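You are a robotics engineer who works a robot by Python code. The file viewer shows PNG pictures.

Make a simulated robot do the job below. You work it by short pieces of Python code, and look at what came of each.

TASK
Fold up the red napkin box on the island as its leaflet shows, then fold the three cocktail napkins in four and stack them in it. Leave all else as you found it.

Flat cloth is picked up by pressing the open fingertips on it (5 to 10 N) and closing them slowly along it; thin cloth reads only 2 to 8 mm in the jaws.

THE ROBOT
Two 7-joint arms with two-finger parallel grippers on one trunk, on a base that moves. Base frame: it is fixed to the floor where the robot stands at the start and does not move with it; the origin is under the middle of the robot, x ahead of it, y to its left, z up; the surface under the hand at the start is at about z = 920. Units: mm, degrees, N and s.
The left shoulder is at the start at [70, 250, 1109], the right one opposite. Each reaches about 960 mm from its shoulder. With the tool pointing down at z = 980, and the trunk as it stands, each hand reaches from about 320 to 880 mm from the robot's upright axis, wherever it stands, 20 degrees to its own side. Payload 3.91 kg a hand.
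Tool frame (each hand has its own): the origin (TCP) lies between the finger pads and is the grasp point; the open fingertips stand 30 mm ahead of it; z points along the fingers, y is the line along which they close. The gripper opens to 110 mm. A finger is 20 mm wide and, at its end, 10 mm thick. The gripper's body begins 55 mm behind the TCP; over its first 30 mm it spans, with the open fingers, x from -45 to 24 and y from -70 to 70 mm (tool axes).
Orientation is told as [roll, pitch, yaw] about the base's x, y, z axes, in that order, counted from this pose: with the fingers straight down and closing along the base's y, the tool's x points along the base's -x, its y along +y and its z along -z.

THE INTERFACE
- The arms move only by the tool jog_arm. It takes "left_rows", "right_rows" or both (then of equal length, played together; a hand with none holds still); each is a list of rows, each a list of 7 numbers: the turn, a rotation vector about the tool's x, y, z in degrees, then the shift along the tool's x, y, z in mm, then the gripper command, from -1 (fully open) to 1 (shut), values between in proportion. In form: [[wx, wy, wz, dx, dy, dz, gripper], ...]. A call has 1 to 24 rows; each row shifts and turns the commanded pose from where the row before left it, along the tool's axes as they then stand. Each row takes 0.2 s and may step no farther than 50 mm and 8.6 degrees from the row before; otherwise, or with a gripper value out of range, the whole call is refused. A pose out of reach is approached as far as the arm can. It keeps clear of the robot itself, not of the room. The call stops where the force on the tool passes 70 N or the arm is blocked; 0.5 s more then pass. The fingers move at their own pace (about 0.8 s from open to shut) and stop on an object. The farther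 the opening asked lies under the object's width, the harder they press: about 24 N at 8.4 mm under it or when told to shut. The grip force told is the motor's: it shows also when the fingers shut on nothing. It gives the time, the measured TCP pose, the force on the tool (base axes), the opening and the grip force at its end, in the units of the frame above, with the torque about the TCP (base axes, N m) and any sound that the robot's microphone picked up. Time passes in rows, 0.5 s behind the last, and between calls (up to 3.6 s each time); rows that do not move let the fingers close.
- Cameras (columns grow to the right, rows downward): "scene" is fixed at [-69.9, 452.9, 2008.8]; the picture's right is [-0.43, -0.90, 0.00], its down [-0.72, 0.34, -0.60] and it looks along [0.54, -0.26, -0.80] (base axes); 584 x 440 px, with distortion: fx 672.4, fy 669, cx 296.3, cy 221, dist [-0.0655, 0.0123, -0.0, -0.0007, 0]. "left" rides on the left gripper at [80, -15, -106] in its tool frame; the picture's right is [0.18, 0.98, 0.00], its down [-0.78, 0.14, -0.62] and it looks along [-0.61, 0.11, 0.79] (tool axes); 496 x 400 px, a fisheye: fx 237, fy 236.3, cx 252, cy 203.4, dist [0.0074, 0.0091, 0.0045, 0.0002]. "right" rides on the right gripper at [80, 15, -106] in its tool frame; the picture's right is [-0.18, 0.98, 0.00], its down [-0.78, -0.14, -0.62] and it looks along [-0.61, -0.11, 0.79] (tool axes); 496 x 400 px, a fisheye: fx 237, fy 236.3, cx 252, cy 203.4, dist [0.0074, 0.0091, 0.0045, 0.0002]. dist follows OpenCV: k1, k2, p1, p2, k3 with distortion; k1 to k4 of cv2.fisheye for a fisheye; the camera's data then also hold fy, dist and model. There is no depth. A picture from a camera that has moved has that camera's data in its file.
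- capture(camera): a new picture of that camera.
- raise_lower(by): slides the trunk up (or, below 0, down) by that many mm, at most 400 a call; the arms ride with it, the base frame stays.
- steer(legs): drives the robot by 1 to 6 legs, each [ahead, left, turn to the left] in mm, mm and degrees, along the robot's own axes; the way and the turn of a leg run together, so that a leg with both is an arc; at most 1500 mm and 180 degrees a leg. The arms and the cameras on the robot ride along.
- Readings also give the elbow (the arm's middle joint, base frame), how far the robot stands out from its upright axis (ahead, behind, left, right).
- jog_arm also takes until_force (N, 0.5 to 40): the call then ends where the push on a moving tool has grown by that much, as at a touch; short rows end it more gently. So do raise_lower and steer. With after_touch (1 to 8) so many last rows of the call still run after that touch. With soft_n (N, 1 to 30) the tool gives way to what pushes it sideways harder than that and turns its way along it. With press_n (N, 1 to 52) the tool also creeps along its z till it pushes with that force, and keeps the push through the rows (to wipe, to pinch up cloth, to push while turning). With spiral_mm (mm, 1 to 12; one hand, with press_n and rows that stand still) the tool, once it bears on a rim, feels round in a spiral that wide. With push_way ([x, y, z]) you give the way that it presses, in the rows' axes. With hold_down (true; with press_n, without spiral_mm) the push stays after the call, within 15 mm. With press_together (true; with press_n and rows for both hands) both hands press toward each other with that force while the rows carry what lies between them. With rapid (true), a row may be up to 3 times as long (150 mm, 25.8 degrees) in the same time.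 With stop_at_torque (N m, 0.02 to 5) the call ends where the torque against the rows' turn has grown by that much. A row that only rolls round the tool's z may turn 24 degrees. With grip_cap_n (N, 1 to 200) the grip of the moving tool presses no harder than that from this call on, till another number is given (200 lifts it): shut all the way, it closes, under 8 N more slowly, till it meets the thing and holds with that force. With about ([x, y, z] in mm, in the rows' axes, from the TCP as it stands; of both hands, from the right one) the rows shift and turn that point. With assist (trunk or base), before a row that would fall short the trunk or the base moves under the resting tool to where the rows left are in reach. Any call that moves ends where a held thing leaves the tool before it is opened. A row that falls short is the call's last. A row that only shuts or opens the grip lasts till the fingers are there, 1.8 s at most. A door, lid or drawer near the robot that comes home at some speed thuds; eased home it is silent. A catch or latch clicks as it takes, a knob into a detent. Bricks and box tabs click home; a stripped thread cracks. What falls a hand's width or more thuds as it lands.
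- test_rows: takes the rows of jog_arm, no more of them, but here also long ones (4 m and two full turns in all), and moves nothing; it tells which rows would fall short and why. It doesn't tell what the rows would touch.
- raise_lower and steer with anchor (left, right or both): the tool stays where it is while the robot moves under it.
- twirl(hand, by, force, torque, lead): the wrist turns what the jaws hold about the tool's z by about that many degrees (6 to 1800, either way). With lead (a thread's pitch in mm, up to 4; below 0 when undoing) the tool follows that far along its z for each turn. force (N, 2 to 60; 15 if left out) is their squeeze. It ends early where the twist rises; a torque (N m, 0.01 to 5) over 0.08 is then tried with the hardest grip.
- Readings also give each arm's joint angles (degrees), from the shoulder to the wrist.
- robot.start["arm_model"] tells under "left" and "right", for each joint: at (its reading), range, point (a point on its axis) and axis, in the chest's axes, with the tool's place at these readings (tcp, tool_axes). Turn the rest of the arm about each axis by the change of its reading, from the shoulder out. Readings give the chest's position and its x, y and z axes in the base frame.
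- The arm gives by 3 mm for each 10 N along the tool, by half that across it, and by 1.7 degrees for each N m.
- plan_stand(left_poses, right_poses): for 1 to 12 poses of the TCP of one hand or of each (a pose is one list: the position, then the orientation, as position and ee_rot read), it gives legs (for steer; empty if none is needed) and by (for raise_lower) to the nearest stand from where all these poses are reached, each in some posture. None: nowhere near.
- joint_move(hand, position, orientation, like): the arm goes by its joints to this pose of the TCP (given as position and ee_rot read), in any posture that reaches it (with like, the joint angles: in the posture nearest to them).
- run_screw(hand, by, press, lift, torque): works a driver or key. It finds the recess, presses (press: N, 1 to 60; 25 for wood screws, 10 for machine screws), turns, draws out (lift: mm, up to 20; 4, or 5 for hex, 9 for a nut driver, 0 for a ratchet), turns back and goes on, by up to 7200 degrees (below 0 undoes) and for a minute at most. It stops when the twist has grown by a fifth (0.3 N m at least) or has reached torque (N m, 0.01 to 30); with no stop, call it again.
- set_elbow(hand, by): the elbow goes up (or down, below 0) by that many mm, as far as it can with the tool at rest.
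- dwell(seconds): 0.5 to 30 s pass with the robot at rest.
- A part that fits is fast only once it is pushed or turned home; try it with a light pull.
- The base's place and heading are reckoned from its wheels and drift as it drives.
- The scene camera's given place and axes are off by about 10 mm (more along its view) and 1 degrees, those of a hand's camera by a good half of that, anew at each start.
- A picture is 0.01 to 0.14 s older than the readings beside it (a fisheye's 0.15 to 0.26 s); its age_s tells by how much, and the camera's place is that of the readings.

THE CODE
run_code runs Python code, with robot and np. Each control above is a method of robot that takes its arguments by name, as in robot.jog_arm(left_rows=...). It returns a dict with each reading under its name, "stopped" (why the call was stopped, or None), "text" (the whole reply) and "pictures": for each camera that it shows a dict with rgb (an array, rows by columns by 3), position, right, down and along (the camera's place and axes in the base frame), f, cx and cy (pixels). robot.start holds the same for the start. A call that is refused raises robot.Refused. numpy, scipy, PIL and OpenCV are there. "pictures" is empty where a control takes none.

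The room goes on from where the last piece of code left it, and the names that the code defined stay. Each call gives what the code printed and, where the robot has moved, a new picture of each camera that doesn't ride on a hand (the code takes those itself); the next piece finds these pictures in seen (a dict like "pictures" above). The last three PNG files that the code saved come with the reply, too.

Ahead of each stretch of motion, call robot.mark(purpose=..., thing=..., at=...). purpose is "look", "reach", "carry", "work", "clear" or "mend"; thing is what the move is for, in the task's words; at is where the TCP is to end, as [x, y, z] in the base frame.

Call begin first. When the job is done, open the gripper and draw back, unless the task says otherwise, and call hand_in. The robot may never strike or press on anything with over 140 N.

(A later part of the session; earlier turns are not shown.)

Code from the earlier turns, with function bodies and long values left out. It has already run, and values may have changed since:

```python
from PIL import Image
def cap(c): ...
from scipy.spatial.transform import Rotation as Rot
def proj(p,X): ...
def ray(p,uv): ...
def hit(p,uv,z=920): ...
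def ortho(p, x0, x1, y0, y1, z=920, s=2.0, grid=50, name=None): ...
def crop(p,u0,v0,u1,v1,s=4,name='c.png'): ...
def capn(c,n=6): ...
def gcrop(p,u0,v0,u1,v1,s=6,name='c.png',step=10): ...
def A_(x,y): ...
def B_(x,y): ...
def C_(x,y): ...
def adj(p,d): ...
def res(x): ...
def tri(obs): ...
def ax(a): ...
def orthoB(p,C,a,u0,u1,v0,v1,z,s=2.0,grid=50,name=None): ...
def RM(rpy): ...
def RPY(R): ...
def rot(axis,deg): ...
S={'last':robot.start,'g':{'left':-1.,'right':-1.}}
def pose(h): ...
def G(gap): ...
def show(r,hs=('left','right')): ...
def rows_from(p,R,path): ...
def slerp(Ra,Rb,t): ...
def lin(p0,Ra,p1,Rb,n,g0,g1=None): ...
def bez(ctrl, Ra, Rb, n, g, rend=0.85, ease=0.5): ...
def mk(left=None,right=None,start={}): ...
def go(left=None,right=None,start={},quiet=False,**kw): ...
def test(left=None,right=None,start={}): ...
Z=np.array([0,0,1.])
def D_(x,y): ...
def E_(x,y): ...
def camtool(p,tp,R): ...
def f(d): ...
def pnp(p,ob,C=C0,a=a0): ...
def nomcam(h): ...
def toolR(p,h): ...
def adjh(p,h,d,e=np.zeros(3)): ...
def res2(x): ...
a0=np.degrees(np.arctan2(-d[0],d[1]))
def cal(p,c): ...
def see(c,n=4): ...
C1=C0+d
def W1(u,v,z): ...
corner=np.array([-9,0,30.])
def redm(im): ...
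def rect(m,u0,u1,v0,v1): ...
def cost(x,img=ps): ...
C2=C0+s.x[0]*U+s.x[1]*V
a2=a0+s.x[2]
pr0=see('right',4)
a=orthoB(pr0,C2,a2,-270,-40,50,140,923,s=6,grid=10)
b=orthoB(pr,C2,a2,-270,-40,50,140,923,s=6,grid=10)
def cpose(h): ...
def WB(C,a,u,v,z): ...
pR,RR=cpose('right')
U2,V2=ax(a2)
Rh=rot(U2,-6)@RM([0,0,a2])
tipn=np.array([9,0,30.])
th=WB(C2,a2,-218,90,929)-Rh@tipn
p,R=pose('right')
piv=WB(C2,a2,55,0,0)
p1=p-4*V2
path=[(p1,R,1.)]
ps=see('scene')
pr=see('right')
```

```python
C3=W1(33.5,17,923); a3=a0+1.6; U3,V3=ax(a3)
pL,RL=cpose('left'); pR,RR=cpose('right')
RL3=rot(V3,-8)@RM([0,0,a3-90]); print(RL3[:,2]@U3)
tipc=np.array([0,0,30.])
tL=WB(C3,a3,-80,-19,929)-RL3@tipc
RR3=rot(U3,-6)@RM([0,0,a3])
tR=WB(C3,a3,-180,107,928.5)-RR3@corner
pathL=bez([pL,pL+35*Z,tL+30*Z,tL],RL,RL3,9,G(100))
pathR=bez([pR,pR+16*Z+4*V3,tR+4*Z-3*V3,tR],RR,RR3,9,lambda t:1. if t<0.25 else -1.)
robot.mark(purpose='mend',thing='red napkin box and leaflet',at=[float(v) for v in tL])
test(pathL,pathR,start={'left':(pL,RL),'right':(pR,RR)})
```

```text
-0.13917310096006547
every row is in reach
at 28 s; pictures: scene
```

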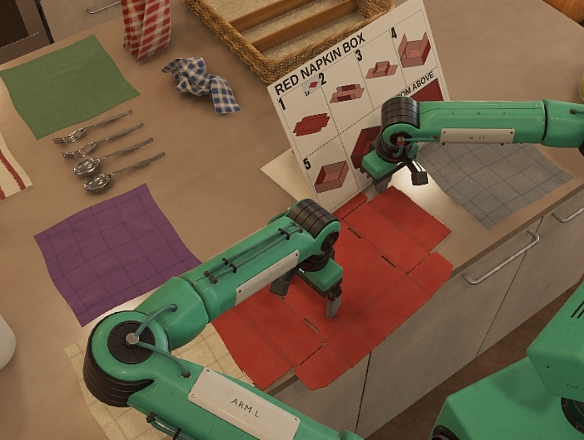

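```python
go(pathL,pathR,start={'left':(pL,RL),'right':(pR,RR)})
p,R=pose('left')
go(left=[(p-3*Z,R,G(100))]+[(p-5*Z,R,G(100))]*6,press_n=50,hold_down=True,push_way=[float(v) for v in R.T@(-Z)])
pr0=see('right',4)
pR,RR=pose('right')
robot.mark(purpose='mend',thing='leaflet',at=[float(v) for v in pR+24*V3])
go(right=lin(pR,RR,pR+24*V3,RR,10,-1.),until_force=40)
pr=see('right',4)
a=orthoB(pr0,C3,a3,-270,-40,50,150,923,s=6,grid=10); b=orthoB(pr,C3,a3,-270,-40,50,150,923,s=6,grid=10)
Image.fromarray(np.vstack([a,b])).save('a.png')
```

```text
t 30.3 stopped: None
  left p [521.9, 31.6, 956.5] rpy [-0.3, -7.8, -72.7] F [0.2, 0.2, 0.1] M [0.0, 0.03, -0.01] gap 100.0 gf 0.2 
     q [110.2, 25.6, -108.0, 108.7, 103.9, -68.2, 5.9] elb [419.2, 405.9, 1230.9]
  right p [659.8, -33.6, 956.8] rpy [0.0, -5.8, 17.4] F [0.1, 0.0, 0.1] M [0.01, 0.01, -0.01] gap 110.1 gf 0.0 
     q [98.9, 18.7, -97.4, 82.5, -85.4, 82.5, -134.0] elb [451.2, -360.0, 1166.9]
   left joints allow a turn about the tool's z of: [180.0, -190.0] | right joints allow a turn about the tool's z of: [310.0, -30.0]
t 31.9 stopped: None
  left p [521.8, 31.8, 951.9] rpy [0.0, -7.8, -72.6] F [-1.0, 4.8, 49.8] M [0.38, 0.35, -0.01] gap 99.8 gf 0.2 
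     q [109.2, 25.4, -108.0, 108.1, 103.0, -68.2, 5.9] elb [421.0, 405.0, 1226.2]
  right p [658.1, -33.7, 957.6] rpy [-0.1, -5.9, 17.3] F [-0.1, 0.1, 0.1] M [-0.01, -0.01, 0.0] gap 110.1 gf 0.1 
     q [98.7, 18.7, -97.5, 82.1, -85.5, 82.5, -134.3] elb [451.0, -358.9, 1166.1]
   left joints allow a turn about the tool's z of: [180.0, -190.0]
t 34.4 stopped: None
  left p [522.7, 31.5, 952.3] rpy [0.4, -8.0, -72.1] F [8.5, 4.5, 46.6] M [0.32, 0.19, 0.36] gap 99.8 gf 0.0 
     q [109.0, 25.4, -108.2, 107.6, 102.8, -68.0, 6.0] elb [421.1, 403.8, 1224.0]
  right p [672.1, -28.9, 967.6] rpy [0.2, -4.5, 17.6] F [-28.1, -8.7, 17.9] M [-0.27, 0.69, -0.07] gap 110.1 gf 0.0 
     q [98.5, 16.0, -96.7, 76.0, -83.7, 84.4, -138.1] elb [456.1, -340.9, 1166.0]
   right joints allow a turn about the tool's z of: [310.0, -30.0]
at 34 s; pictures: scene, a.png
```

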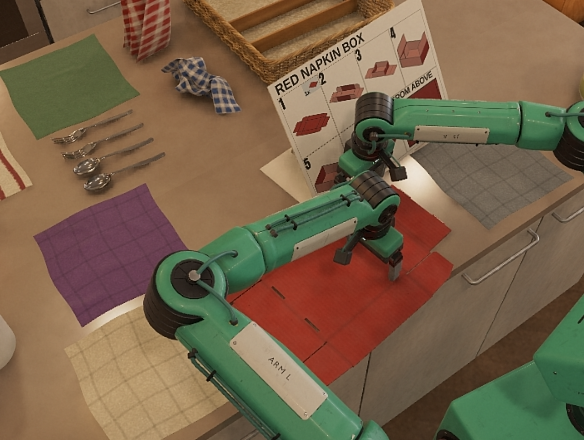

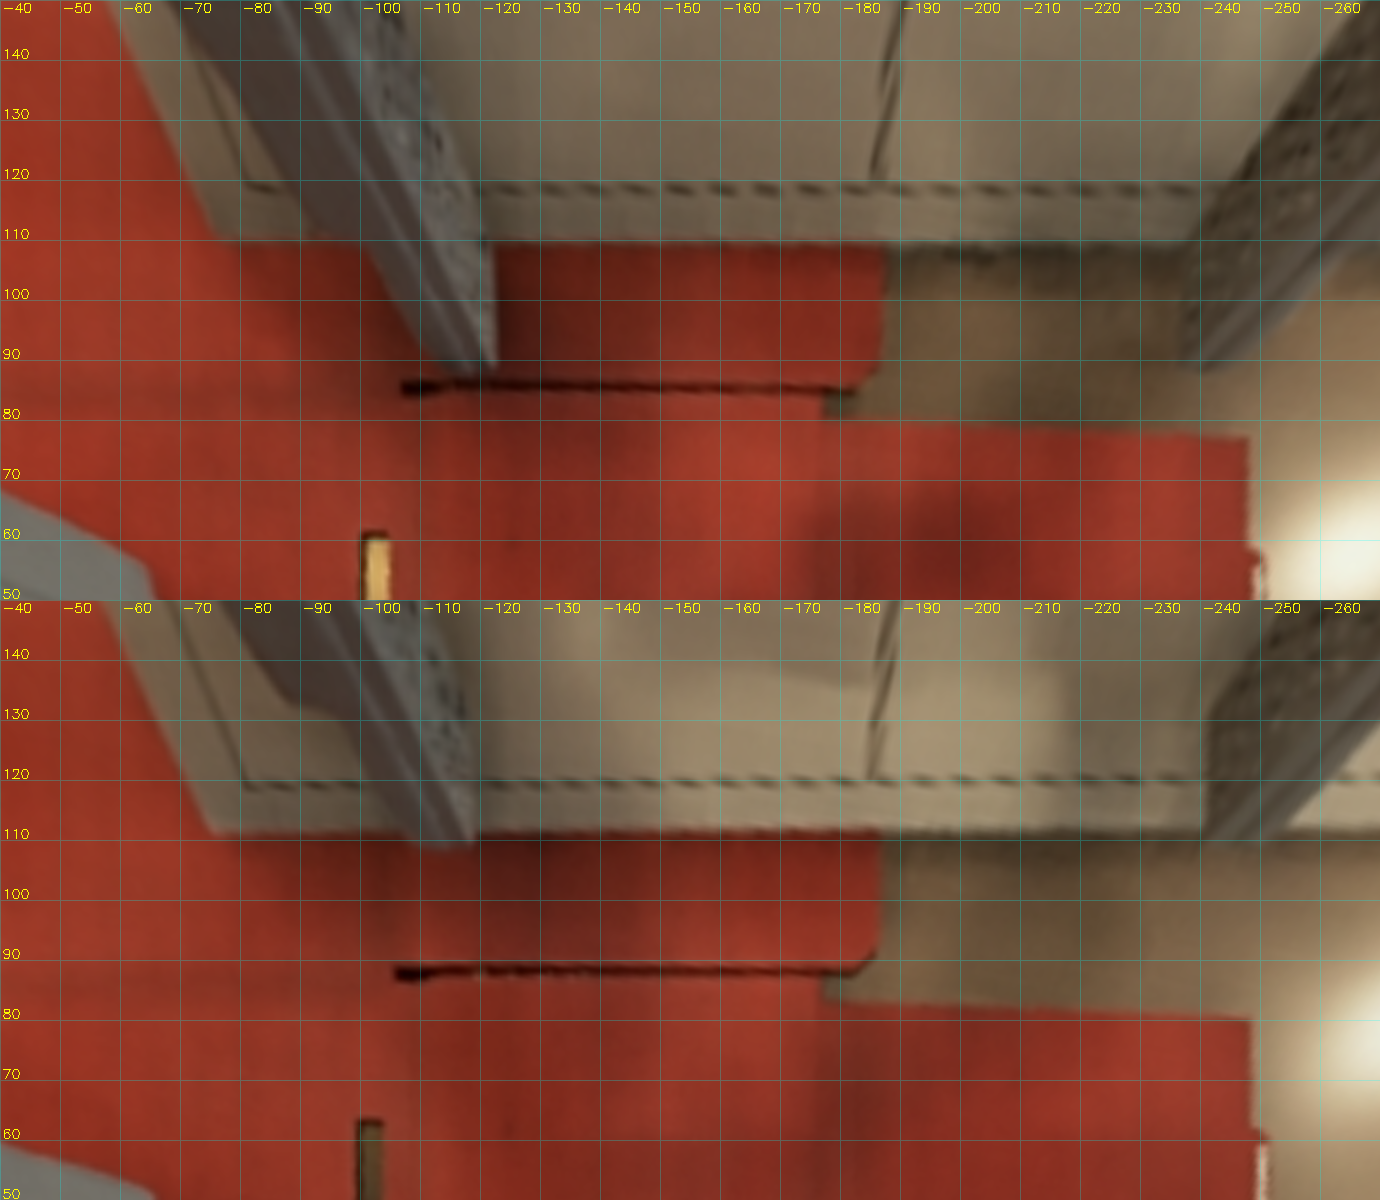

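```python
pR,RR=pose('right')
d=14*V3-3*Z
go(right=lin(pR,RR,pR+d,RR,9,-1.),until_force=28)
pr=see('right',4)
a=orthoB(pr0,C3,a3,-270,-40,50,150,923,s=6,grid=10); b=orthoB(pr,C3,a3,-270,-40,50,150,923,s=6,grid=10)
Image.fromarray(np.vstack([a,b])).save('a.png')
```

```text
t 36.5 stopped: None
  left p [525.5, 31.0, 952.6] rpy [0.5, -8.6, -71.1] F [22.5, 3.2, 46.9] M [0.04, 0.35, 0.71] gap 98.6 gf 0.0 
     q [108.8, 25.7, -108.2, 107.3, 102.4, -67.5, 6.6] elb [420.9, 405.9, 1223.0]
  right p [680.3, -25.8, 970.1] rpy [1.0, -3.8, 19.0] F [-43.3, -15.2, 26.6] M [0.16, 1.11, 0.89] gap 110.1 gf 0.1 
     q [98.1, 14.7, -96.1, 72.6, -82.8, 85.1, -141.5] elb [458.1, -332.2, 1163.0]
   right joints allow a turn about the tool's z of: [310.0, -30.0]
at 36 s; pictures: scene, a.png
```

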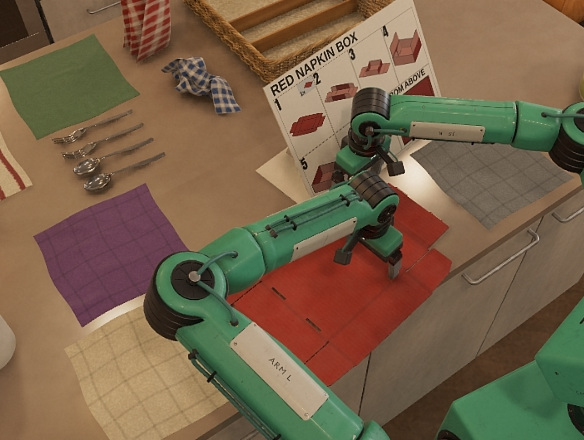

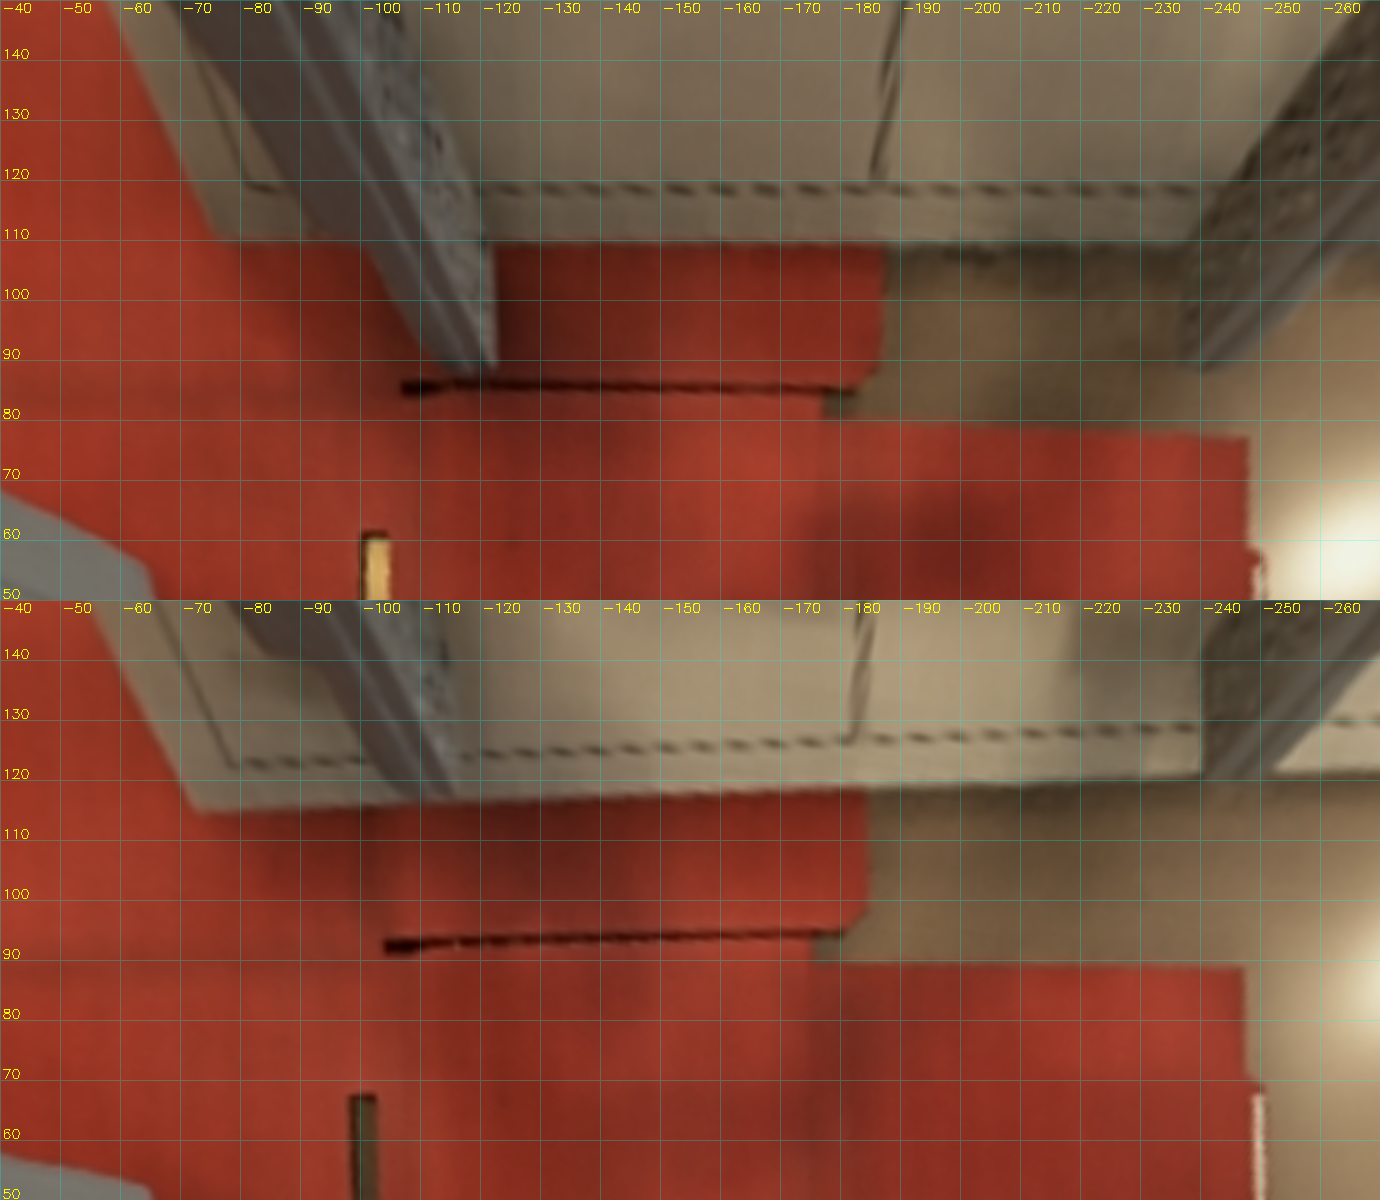

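```python
pR,RR=cpose('right')
robot.mark(purpose='clear',thing='leaflet',at=[float(v) for v in pR-30*V3+12*Z])
go(right=lin(pR,RR,pR-32*V3+12*Z,RR,4,-1.),start={'right':(pR,RR)})
pL,RL=cpose('left'); pR,RR=pose('right')
RLv=rot(V3,-28)@RM([0,0,a3-90])
tL=WB(C3,a3,-5,122,948)-RLv@tipc
tR=WB(C3,a3,-42,-40,962)
RRh=RM([0,0,a3+1])
pathL=bez([pL,pL+45*Z,pL+45*Z+110*U3+40*V3,tL+10*Z+20*U3,tL],RL,RLv,10,lambda t:G(100))
pathL+= [pathL[-1]]*3
pathR=[(pR,RR,-1.)]*4+bez([pR,pR+10*Z-80*V3,tR+15*Z-40*U3,tR],RR,RRh,9,G(100))
robot.mark(purpose='mend',thing='red napkin box (far wall)',at=[float(v) for v in tL])
r=robot.test_rows(**mk(pathL,pathR,{'left':(pL,RL)})); print(r['text'])
if 'every row' in r['text']:
    go(pathL,pathR,start={'left':(pL,RL)})
    pl=see('left',10); pr=see('right',4); ps=see('scene')
    Image.fromarray(pl['rgb']).resize((1488,1200),Image.LANCZOS).save('l.png')
    orthoB(pr,C3,a3,-260,160,-170,140,923,s=3,name='b.png')
```

```text
t 37.7 stopped: None
  left p [525.9, 30.9, 952.1] rpy [0.0, -8.3, -71.0] F [7.4, 1.4, 50.7] M [0.16, 0.35, 0.8] gap 98.6 gf 0.1 
     q [109.2, 25.5, -108.0, 107.9, 102.7, -67.8, 7.3] elb [421.1, 405.0, 1225.0]
  right p [665.1, -32.3, 968.5] rpy [0.1, -5.8, 17.2] F [0.5, 0.0, 0.0] M [-0.02, 0.06, 0.01] gap 110.1 gf 0.0 
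     q [99.2, 18.0, -96.5, 80.4, -84.9, 83.6, -135.2] elb [452.0, -355.0, 1169.0]
   right joints allow a turn about the tool's z of: [310.0, -30.0]
every row is in reach
t 40.9 stopped: None
  left p [628.6, 156.9, 965.6] rpy [-1.0, -27.2, -72.6] F [0.8, -0.2, 0.2] M [0.09, 0.09, -0.08] gap 100.0 gf 0.1 
     q [102.2, 45.1, -102.7, 98.9, 109.3, -59.7, -24.1] elb [360.1, 520.0, 1169.0]
  right p [491.4, 58.4, 960.2] rpy [0.0, 0.0, 18.1] F [0.1, 0.3, 0.2] M [-0.04, 0.01, 0.01] gap 100.0 gf 0.1 
     q [101.1, 11.6, -95.7, 101.4, -80.3, 84.4, -109.3] elb [459.0, -311.2, 1185.1]
   left joints allow a turn about the tool's z of: [150.0, -220.0] | right joints allow a turn about the tool's z of: [320.0, -60.0]
at 41 s; pictures: scene, l.png, b.png
```

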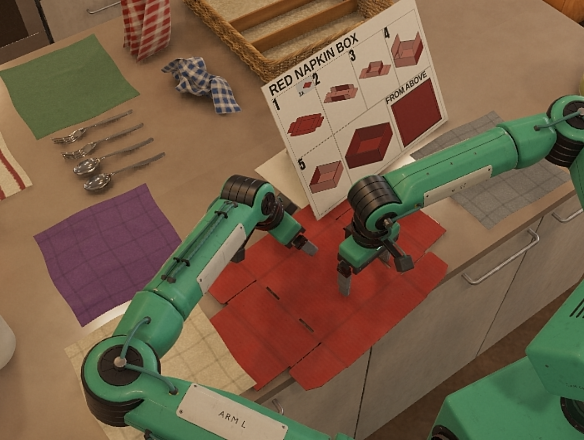

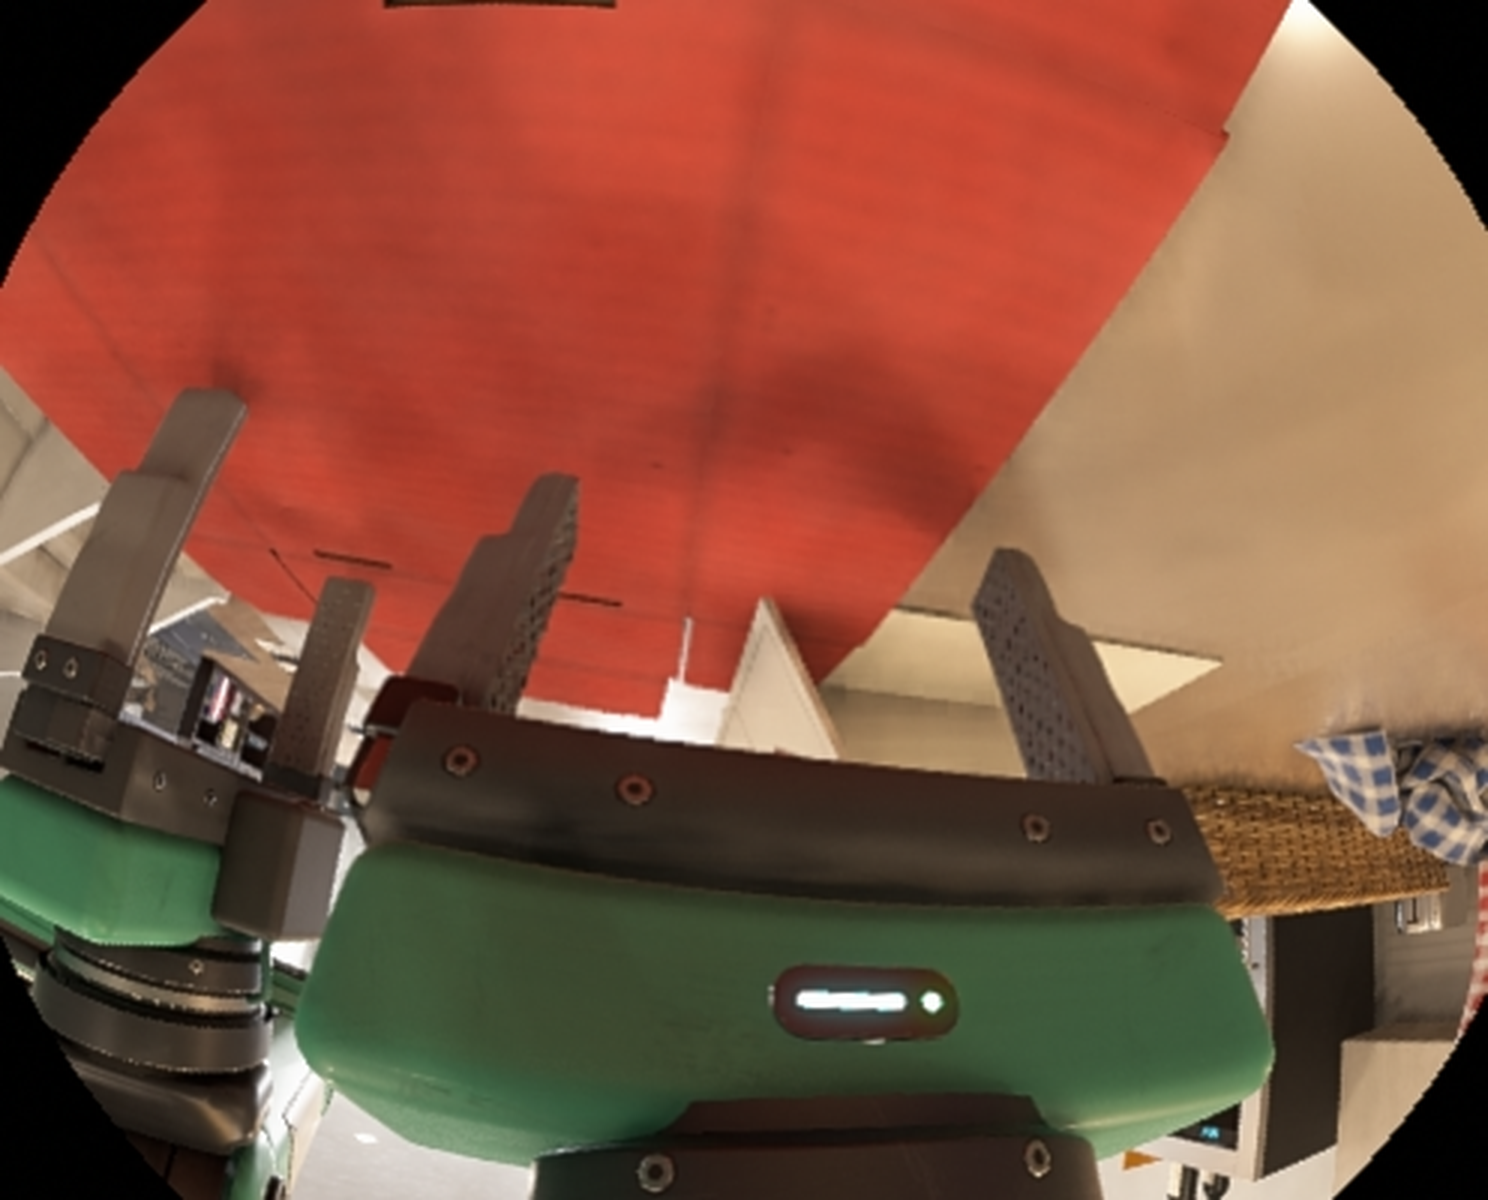

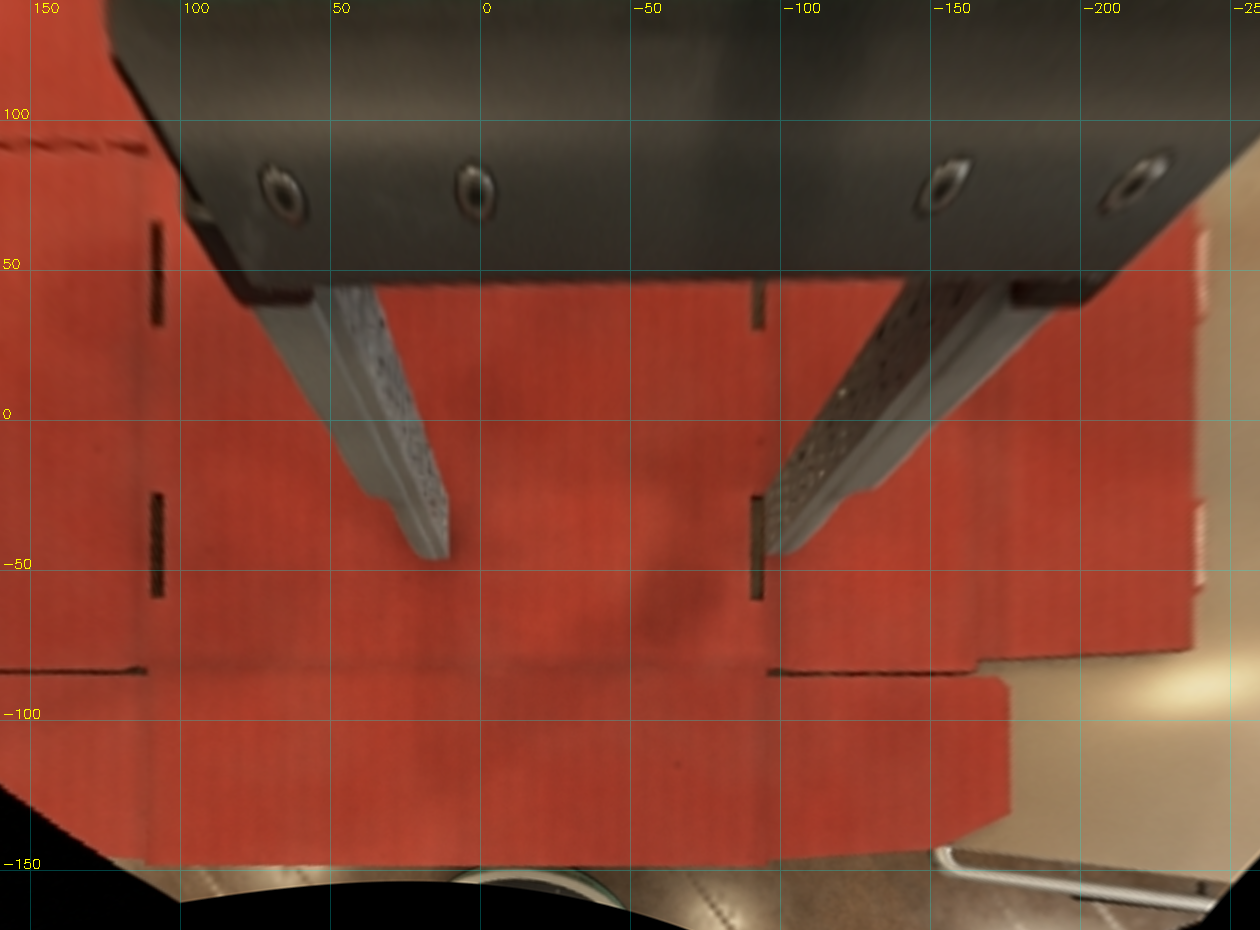

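```python
gcrop(pl,215,185,335,255,13,'a.png')
orthoB(pl,C3,a3,-200,140,60,320,923,s=4,name='b.png')
print(hit(pl,[(254.6,198.6),(298.5,201.7),(407,219)],923)-C3)
```

```text
[[136.05 -26.18   0.  ]
 [173.33  -5.51   0.  ]
 [301.08  38.37   0.  ]]
at 41 s; pictures: a.png, b.png
```

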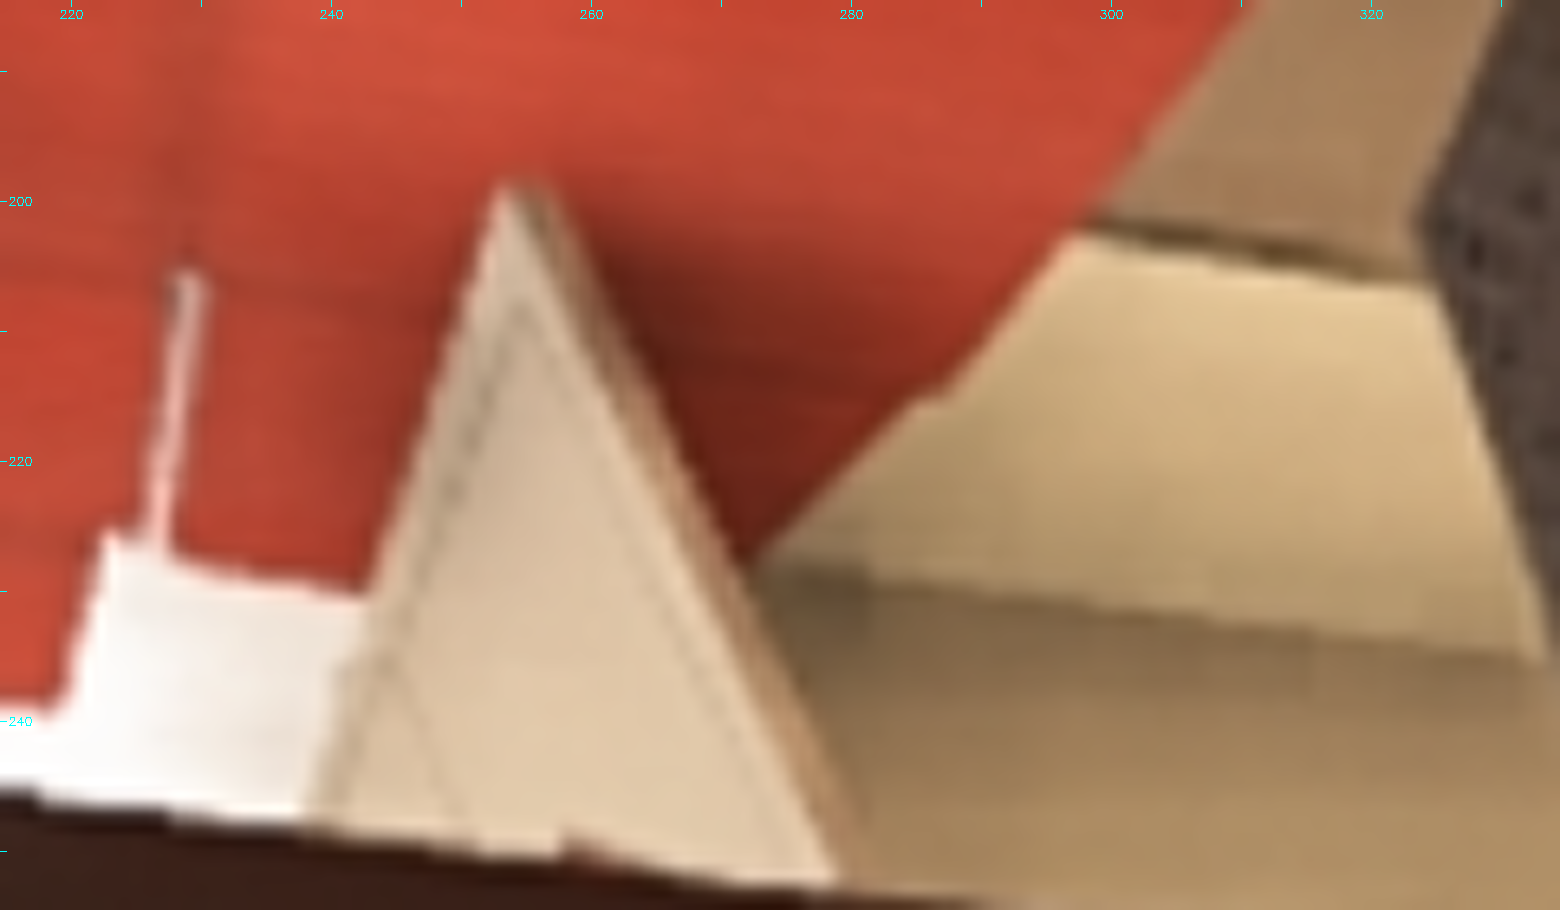

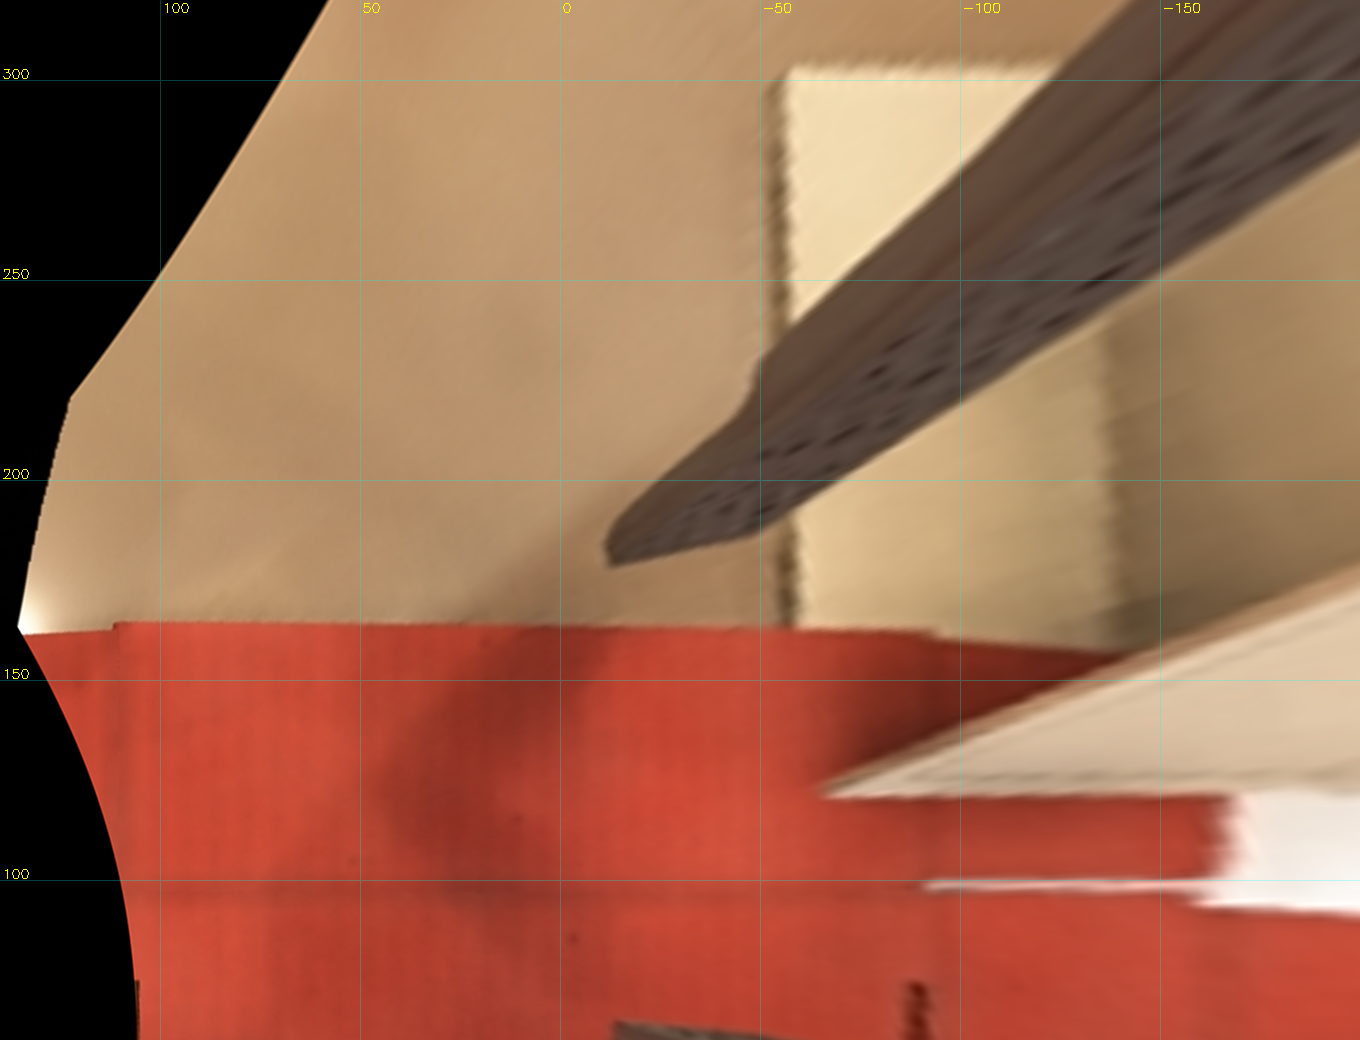

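```python
pL,RL=pose('left'); pR,RR=pose('right')
RLf=rot(U3,3.5)@RM([0,0,a3-90]); padP=np.array([0,55,30.]); padM=np.array([0,-55,30.])
tL=WB(C3,a3,100,168,929)-RLf@padP
tR=WB(C3,a3,-28,-25,956)
robot.mark(purpose='reach',thing='red napkin box (far wall)',at=[float(v) for v in tL])
pathL=bez([pL,pL+40*U3+10*Z,tL+14*Z,tL],RL,RLf,7,-1.)
pathR=lin(pR,RR,tR,RM([0,0,a3]),4,G(100))
go(pathL,pathR)
p,R=pose('right')
go(right=[(p-2*Z,R,G(100))]*5,press_n=30,hold_down=True)
pl=see('left',4)
orthoB(pl,C3,a3,0,220,40,200,923,s=6,grid=10,name='b.png')
p,R=pose('left'); q=p+R@padP-C3; print(q@U3,q@V3,q[2]+923)
```

```text
t 43.4 stopped: None
  left p [597.5, 238.3, 961.8] rpy [-3.4, -0.1, -72.6] F [0.1, 0.0, 0.1] M [0.0, 0.02, -0.01] gap 110.1 gf 0.1 
     q [109.4, 43.7, -110.4, 98.1, 106.0, -82.7, -22.0] elb [357.0, 512.9, 1204.1]
  right p [502.2, 75.4, 956.1] rpy [0.0, 0.1, 17.6] F [0.2, 0.1, 0.3] M [-0.02, 0.03, 0.0] gap 100.0 gf 0.2 
     q [100.5, 9.1, -95.8, 97.6, -80.4, 84.5, -110.1] elb [461.9, -293.1, 1180.1]
   left joints allow a turn about the tool's z of: [150.0, -200.0] | right joints allow a turn about the tool's z of: [310.0, -60.0]
t 44.6 stopped: None
  left p [596.4, 238.4, 961.9] rpy [-3.4, -0.1, -72.6] F [0.0, -0.1, -0.2] M [0.01, -0.01, 0.0] gap 110.1 gf 0.1 
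     q [109.3, 43.6, -110.4, 97.9, 106.0, -82.7, -22.2] elb [358.1, 512.0, 1202.9]
  right p [501.7, 75.7, 952.5] rpy [0.0, -0.3, 17.6] F [-0.7, -0.3, 30.0] M [-0.15, 0.03, 0.01] gap 99.8 gf 0.0 
     q [100.0, 9.0, -96.1, 97.5, -81.2, 84.1, -110.0] elb [463.0, -293.1, 1177.1]
   right joints allow a turn about the tool's z of: [310.0, -60.0]
99.31869291357131 167.03544903438438 928.6910051958649
at 45 s; pictures: scene, b.png
```

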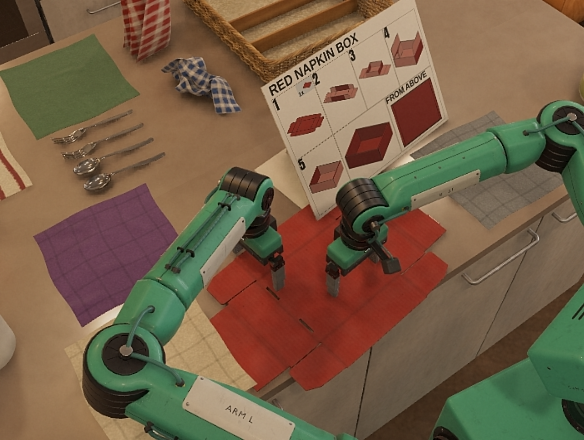

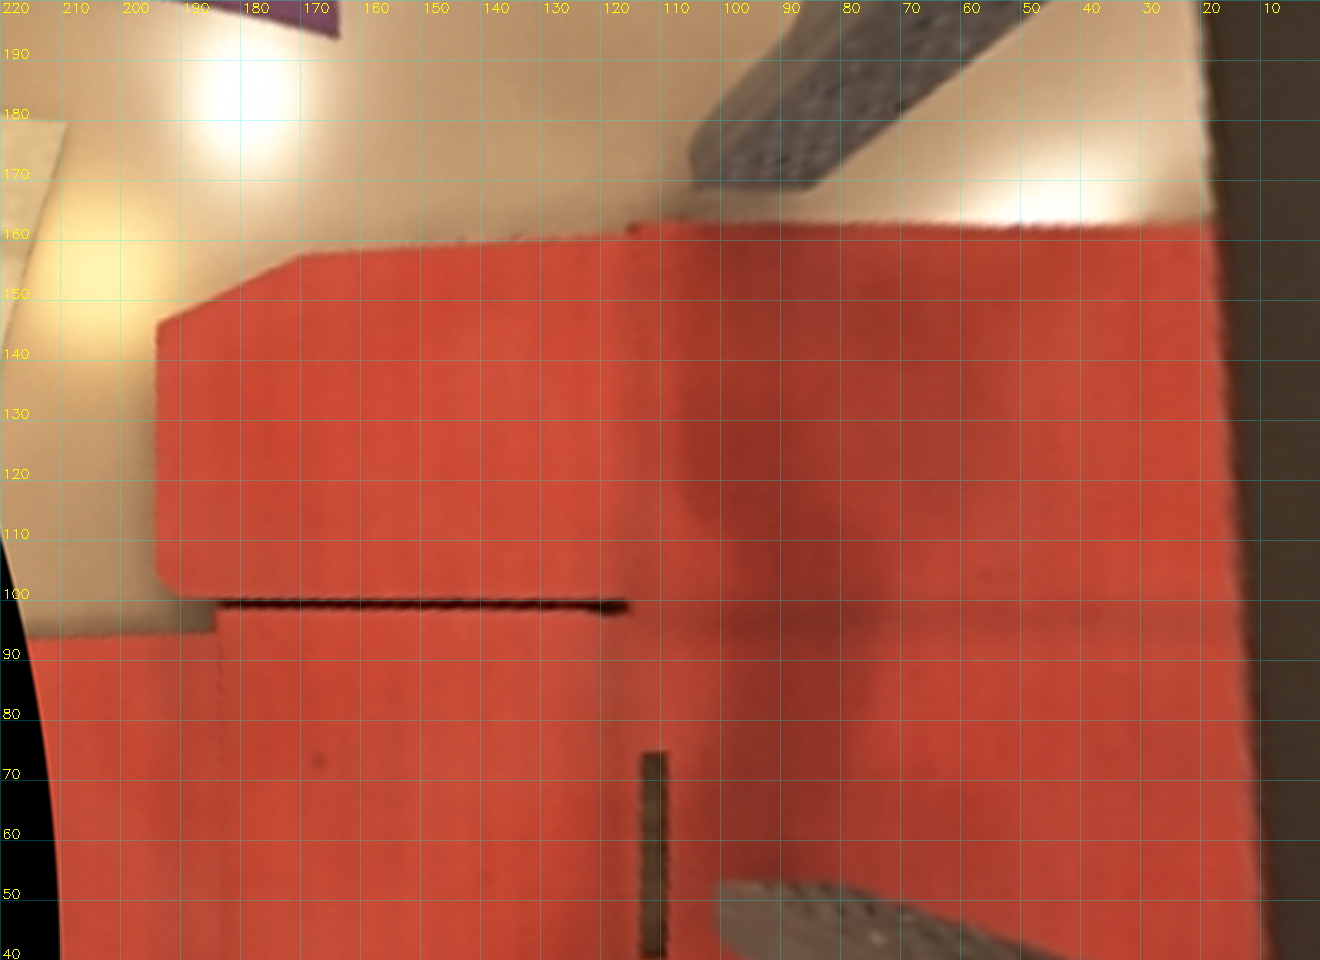

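```python
p,R=pose('left')
robot.mark(purpose='work',thing='red napkin box (far wall)',at=[float(v) for v in p+20*Z-12*V3])
go(left=lin(p,R,p-13*Z,R,5,-1.),until_force=2)
p,R=pose('left'); print('pad',p+R@padP)
go(left=lin(p,R,p-9*V3+0.3*Z,R,6,-1.),until_force=4)
p,R=pose('left'); q=p+R@padP-C3; print(q@U3,q@V3,q[2]+923)
s0=see('scene',4)
path=[(p,R,-1.)]
for th in np.radians([1.5,4,7,10,13,16,19,22,25]):
    path.append((p-67*(1-np.cos(th))*V3+67*np.sin(th)*Z,R,-1.))
go(left=path,press_n=6,push_way=[float(v) for v in R.T@(-V3)])
p,R=pose('left'); q=p+R@padP-C3; print(q@U3,q@V3,q[2]+923)
pl=see('left',3); s1=see('scene',4)
Image.fromarray(pl['rgb']).resize((1240,1000),Image.LANCZOS).save('l.png')
a=gcrop(s0,190,60,460,300,3,'a.png'); b=gcrop(s1,190,60,460,300,3,'a.png'); Image.fromarray(np.hstack([a,b])).save('a.png')
```

```text
t 46.4 stopped: stopped in row 5 (left hand): the force on the tool changed by as much as was asked; the commanded pose now lies on the row's line, as far along as the tool got
  left p [596.5, 237.6, 950.9] rpy [-3.2, 0.0, -72.5] F [0.4, 0.4, 1.3] M [0.04, -0.06, 0.01] gap 110.1 gf 0.1 
     q [109.2, 43.4, -111.8, 98.1, 105.6, -81.1, -22.1] elb [359.0, 510.9, 1202.1]
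  right p [501.7, 75.7, 952.5] rpy [0.0, -0.3, 17.6] F [-0.9, -0.2, 29.2] M [-0.15, 0.01, 0.0] gap 99.8 gf 0.1 
     q [100.0, 9.0, -96.1, 97.4, -81.1, 84.2, -110.1] elb [463.0, -293.1, 1177.1]
   left joints allow a turn about the tool's z of: [150.0, -200.0] | stopped in row 5 (left hand): the force on the tool changed by as much as was asked; the commanded pose now lies on the row's line, as far along as the tool got
pad [647.28 253.61 917.88]
t 47.8 stopped: stopped in row 5 (left hand): the force on the tool changed by as much as was asked; the commanded pose now lies on the row's line, as far along as the tool got
  left p [594.2, 237.2, 951.5] rpy [-3.0, -0.2, -72.6] F [1.8, 0.2, 1.0] M [0.02, -0.11, -0.02] gap 110.1 gf 0.0 
     q [109.2, 43.7, -111.6, 98.8, 105.3, -81.0, -21.6] elb [357.9, 513.0, 1202.1]
  right p [501.7, 75.7, 952.5] rpy [0.0, -0.3, 17.6] F [-1.1, -0.3, 28.8] M [-0.14, -0.01, 0.0] gap 99.8 gf 0.0 
     q [100.0, 9.0, -96.1, 97.5, -81.1, 84.2, -110.1] elb [463.0, -293.1, 1177.1]
   left joints allow a turn about the tool's z of: [150.0, -200.0] | stopped in row 5 (left hand): the force on the tool changed by as much as was asked; the commanded pose now lies on the row's line, as far along as the tool got
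98.77101786353727 164.80875220843072 918.6628364204574
t 50.2 stopped: None
  left p [581.6, 233.2, 979.5] rpy [-3.1, -0.2, -72.6] F [0.2, 0.1, -0.4] M [-0.03, 0.02, -0.01] gap 110.1 gf 0.0 
     q [111.4, 44.5, -110.0, 100.7, 107.0, -83.7, -20.2] elb [351.0, 517.1, 1211.9]
  right p [501.6, 75.7, 952.3] rpy [0.0, -0.3, 17.7] F [-1.3, -0.1, 29.1] M [-0.17, 0.02, 0.04] gap 99.8 gf 0.0 
     q [100.0, 9.0, -96.1, 97.4, -81.1, 84.2, -110.2] elb [463.0, -293.1, 1177.1]
   left joints allow a turn about the tool's z of: [150.0, -200.0]
98.69891320155193 151.5318716492069 946.569765799529
at 50 s; pictures: scene, l.png, a.png
```

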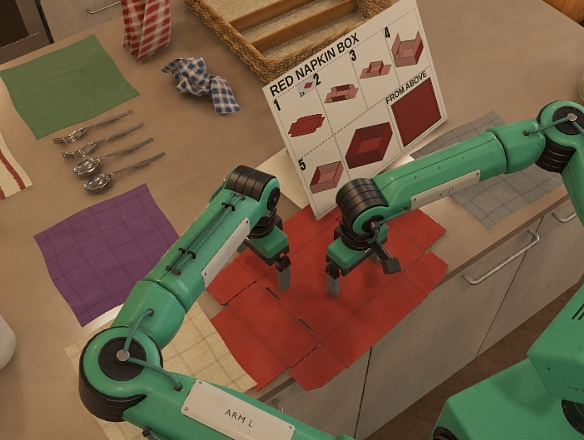

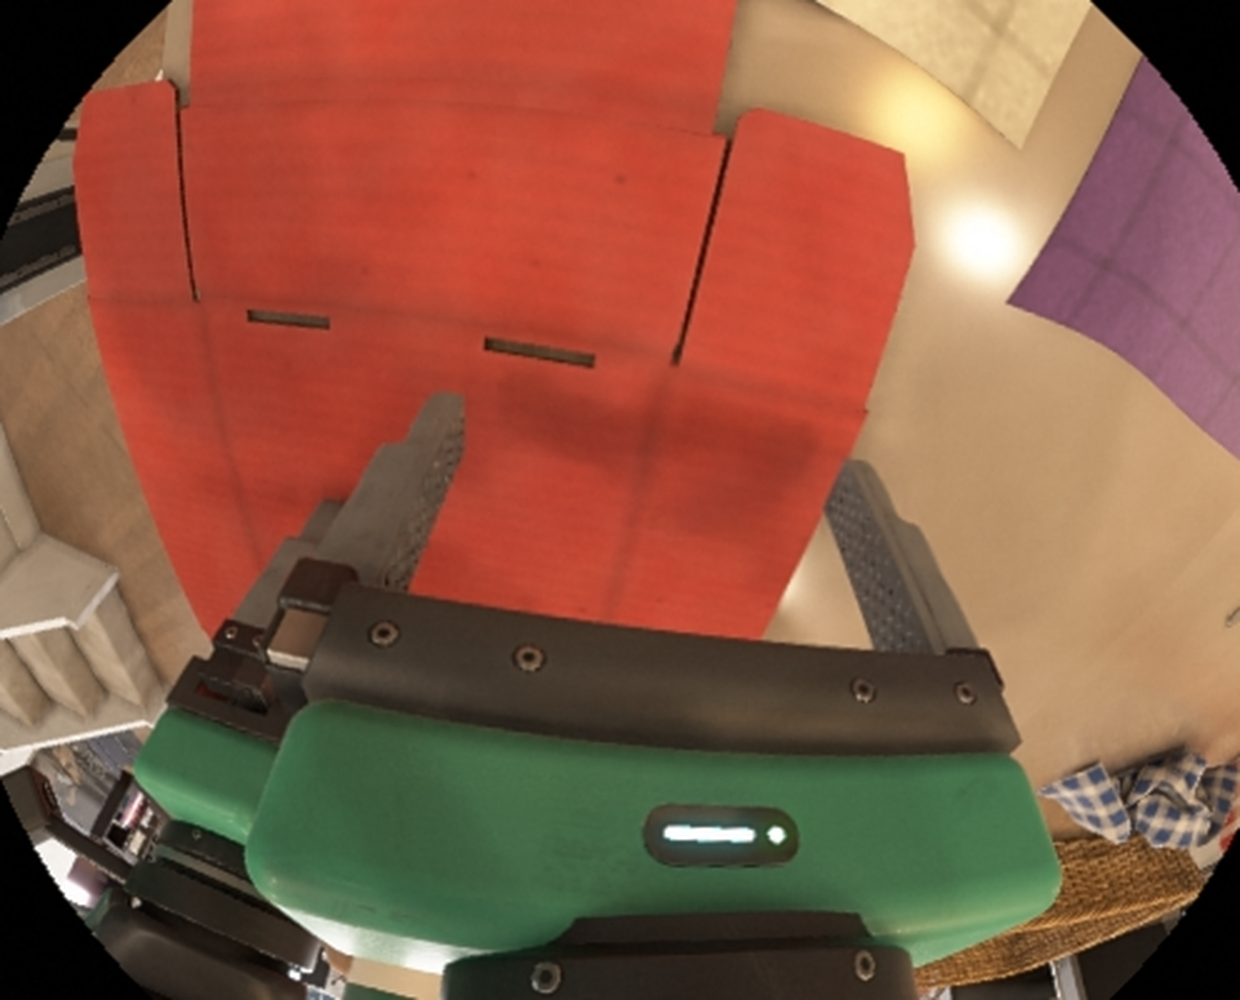

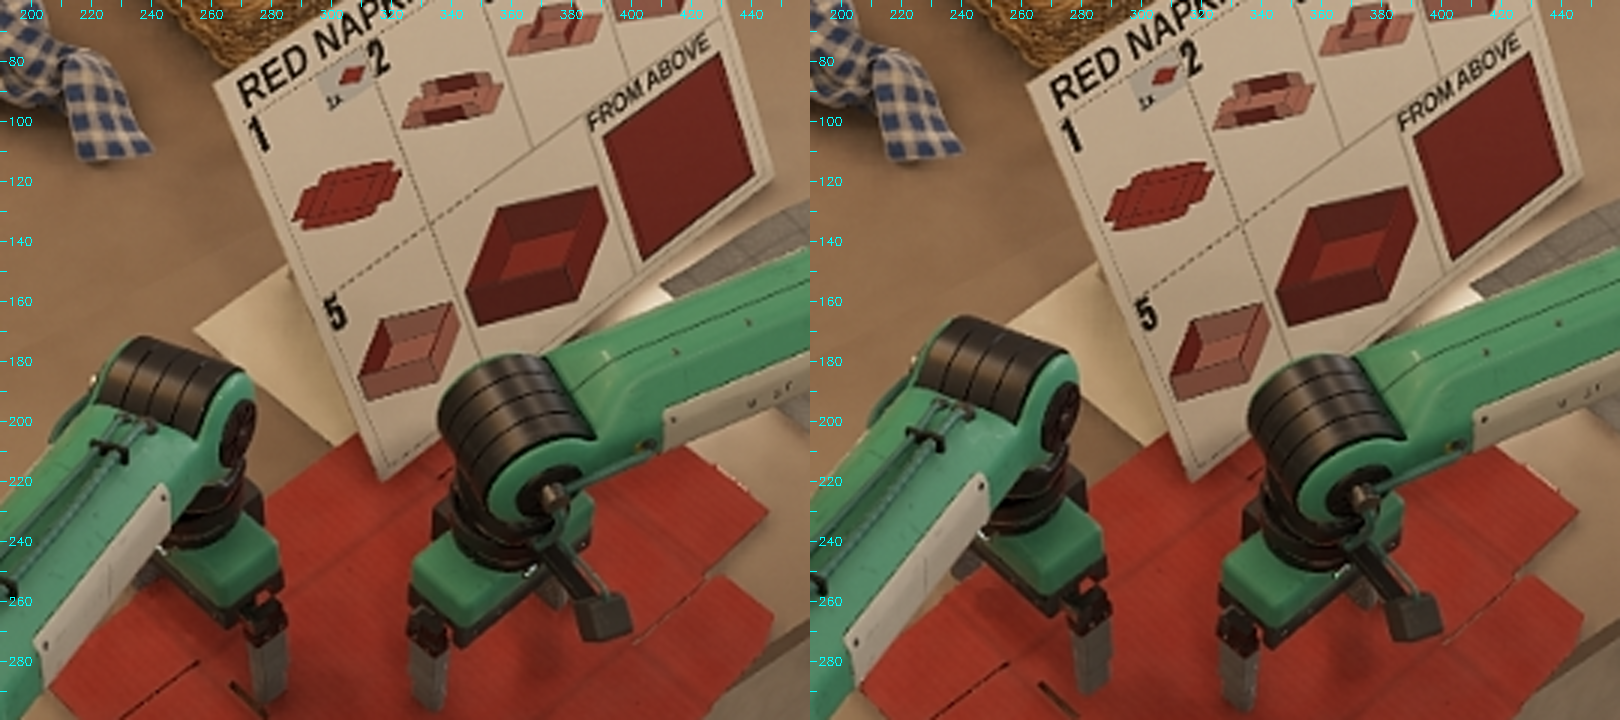

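```python
def uvz(h,pt,C,a):
    p,R=pose(h); q=p+R@pt; U_,V_=ax(a); return np.array([(q-C)@U_,(q-C)@V_,q[2]])
def Fb(h,a):
    F=np.array(S['last'][h+'_contact_force']); U_,V_=ax(a); return np.array([F@U_,F@V_,F[2]])
p,R=pose('left')
t=WB(C3,a3,99,166.5,918.3)-R@padP
robot.mark(purpose='mend',thing='red napkin box (far wall)',at=[float(v) for v in t])
go(left=bez([p,t+22*Z+3*V3,t+8*Z+V3,t],R,R,5,-1.),quiet=True); print(uvz('left',padP,C3,a3),Fb('left',a3),Fb('right',a3))
def rel(h,d,n=2,hold=2,**kw):
    p,R=pose(h); g=S['g'][h]
    return go(**{h:lin(p,R,p+d,R,n,g)+[(p+d,R,g)]*hold},quiet=True,**kw)
rel('left',-5*V3,3); print(uvz('left',padP,C3,a3),Fb('left',a3),Fb('right',a3))
pl=see('left',3); a=gcrop(pl,290,150,390,240,7)
ims=[a]
for i in range(2):
    rel('left',1.5*Z-0.3*V3,2); print(uvz('left',padP,C3,a3),Fb('left',a3),Fb('right',a3))
    pl=see('left',3); ims.append(gcrop(pl,290,150,390,240,7))
Image.fromarray(np.hstack(ims)).save('a.png')
```

```text
[ 99.48 167.28 917.78] [-0.03  0.1  -0.1 ] [ 0.08 -0.92 29.3 ]
[ 99.45 164.09 917.75] [-1.02  5.97 -0.2 ] [-0.07 -2.12 30.  ]
[ 99.67 163.96 918.16] [-0.25  5.16 -1.5 ] [-0.29 -2.08 29.6 ]
[ 99.95 163.68 918.66] [-1.1   6.57 -2.9 ] [-0.12 -2.65 29.5 ]
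at 55 s; pictures: scene, c.png
```

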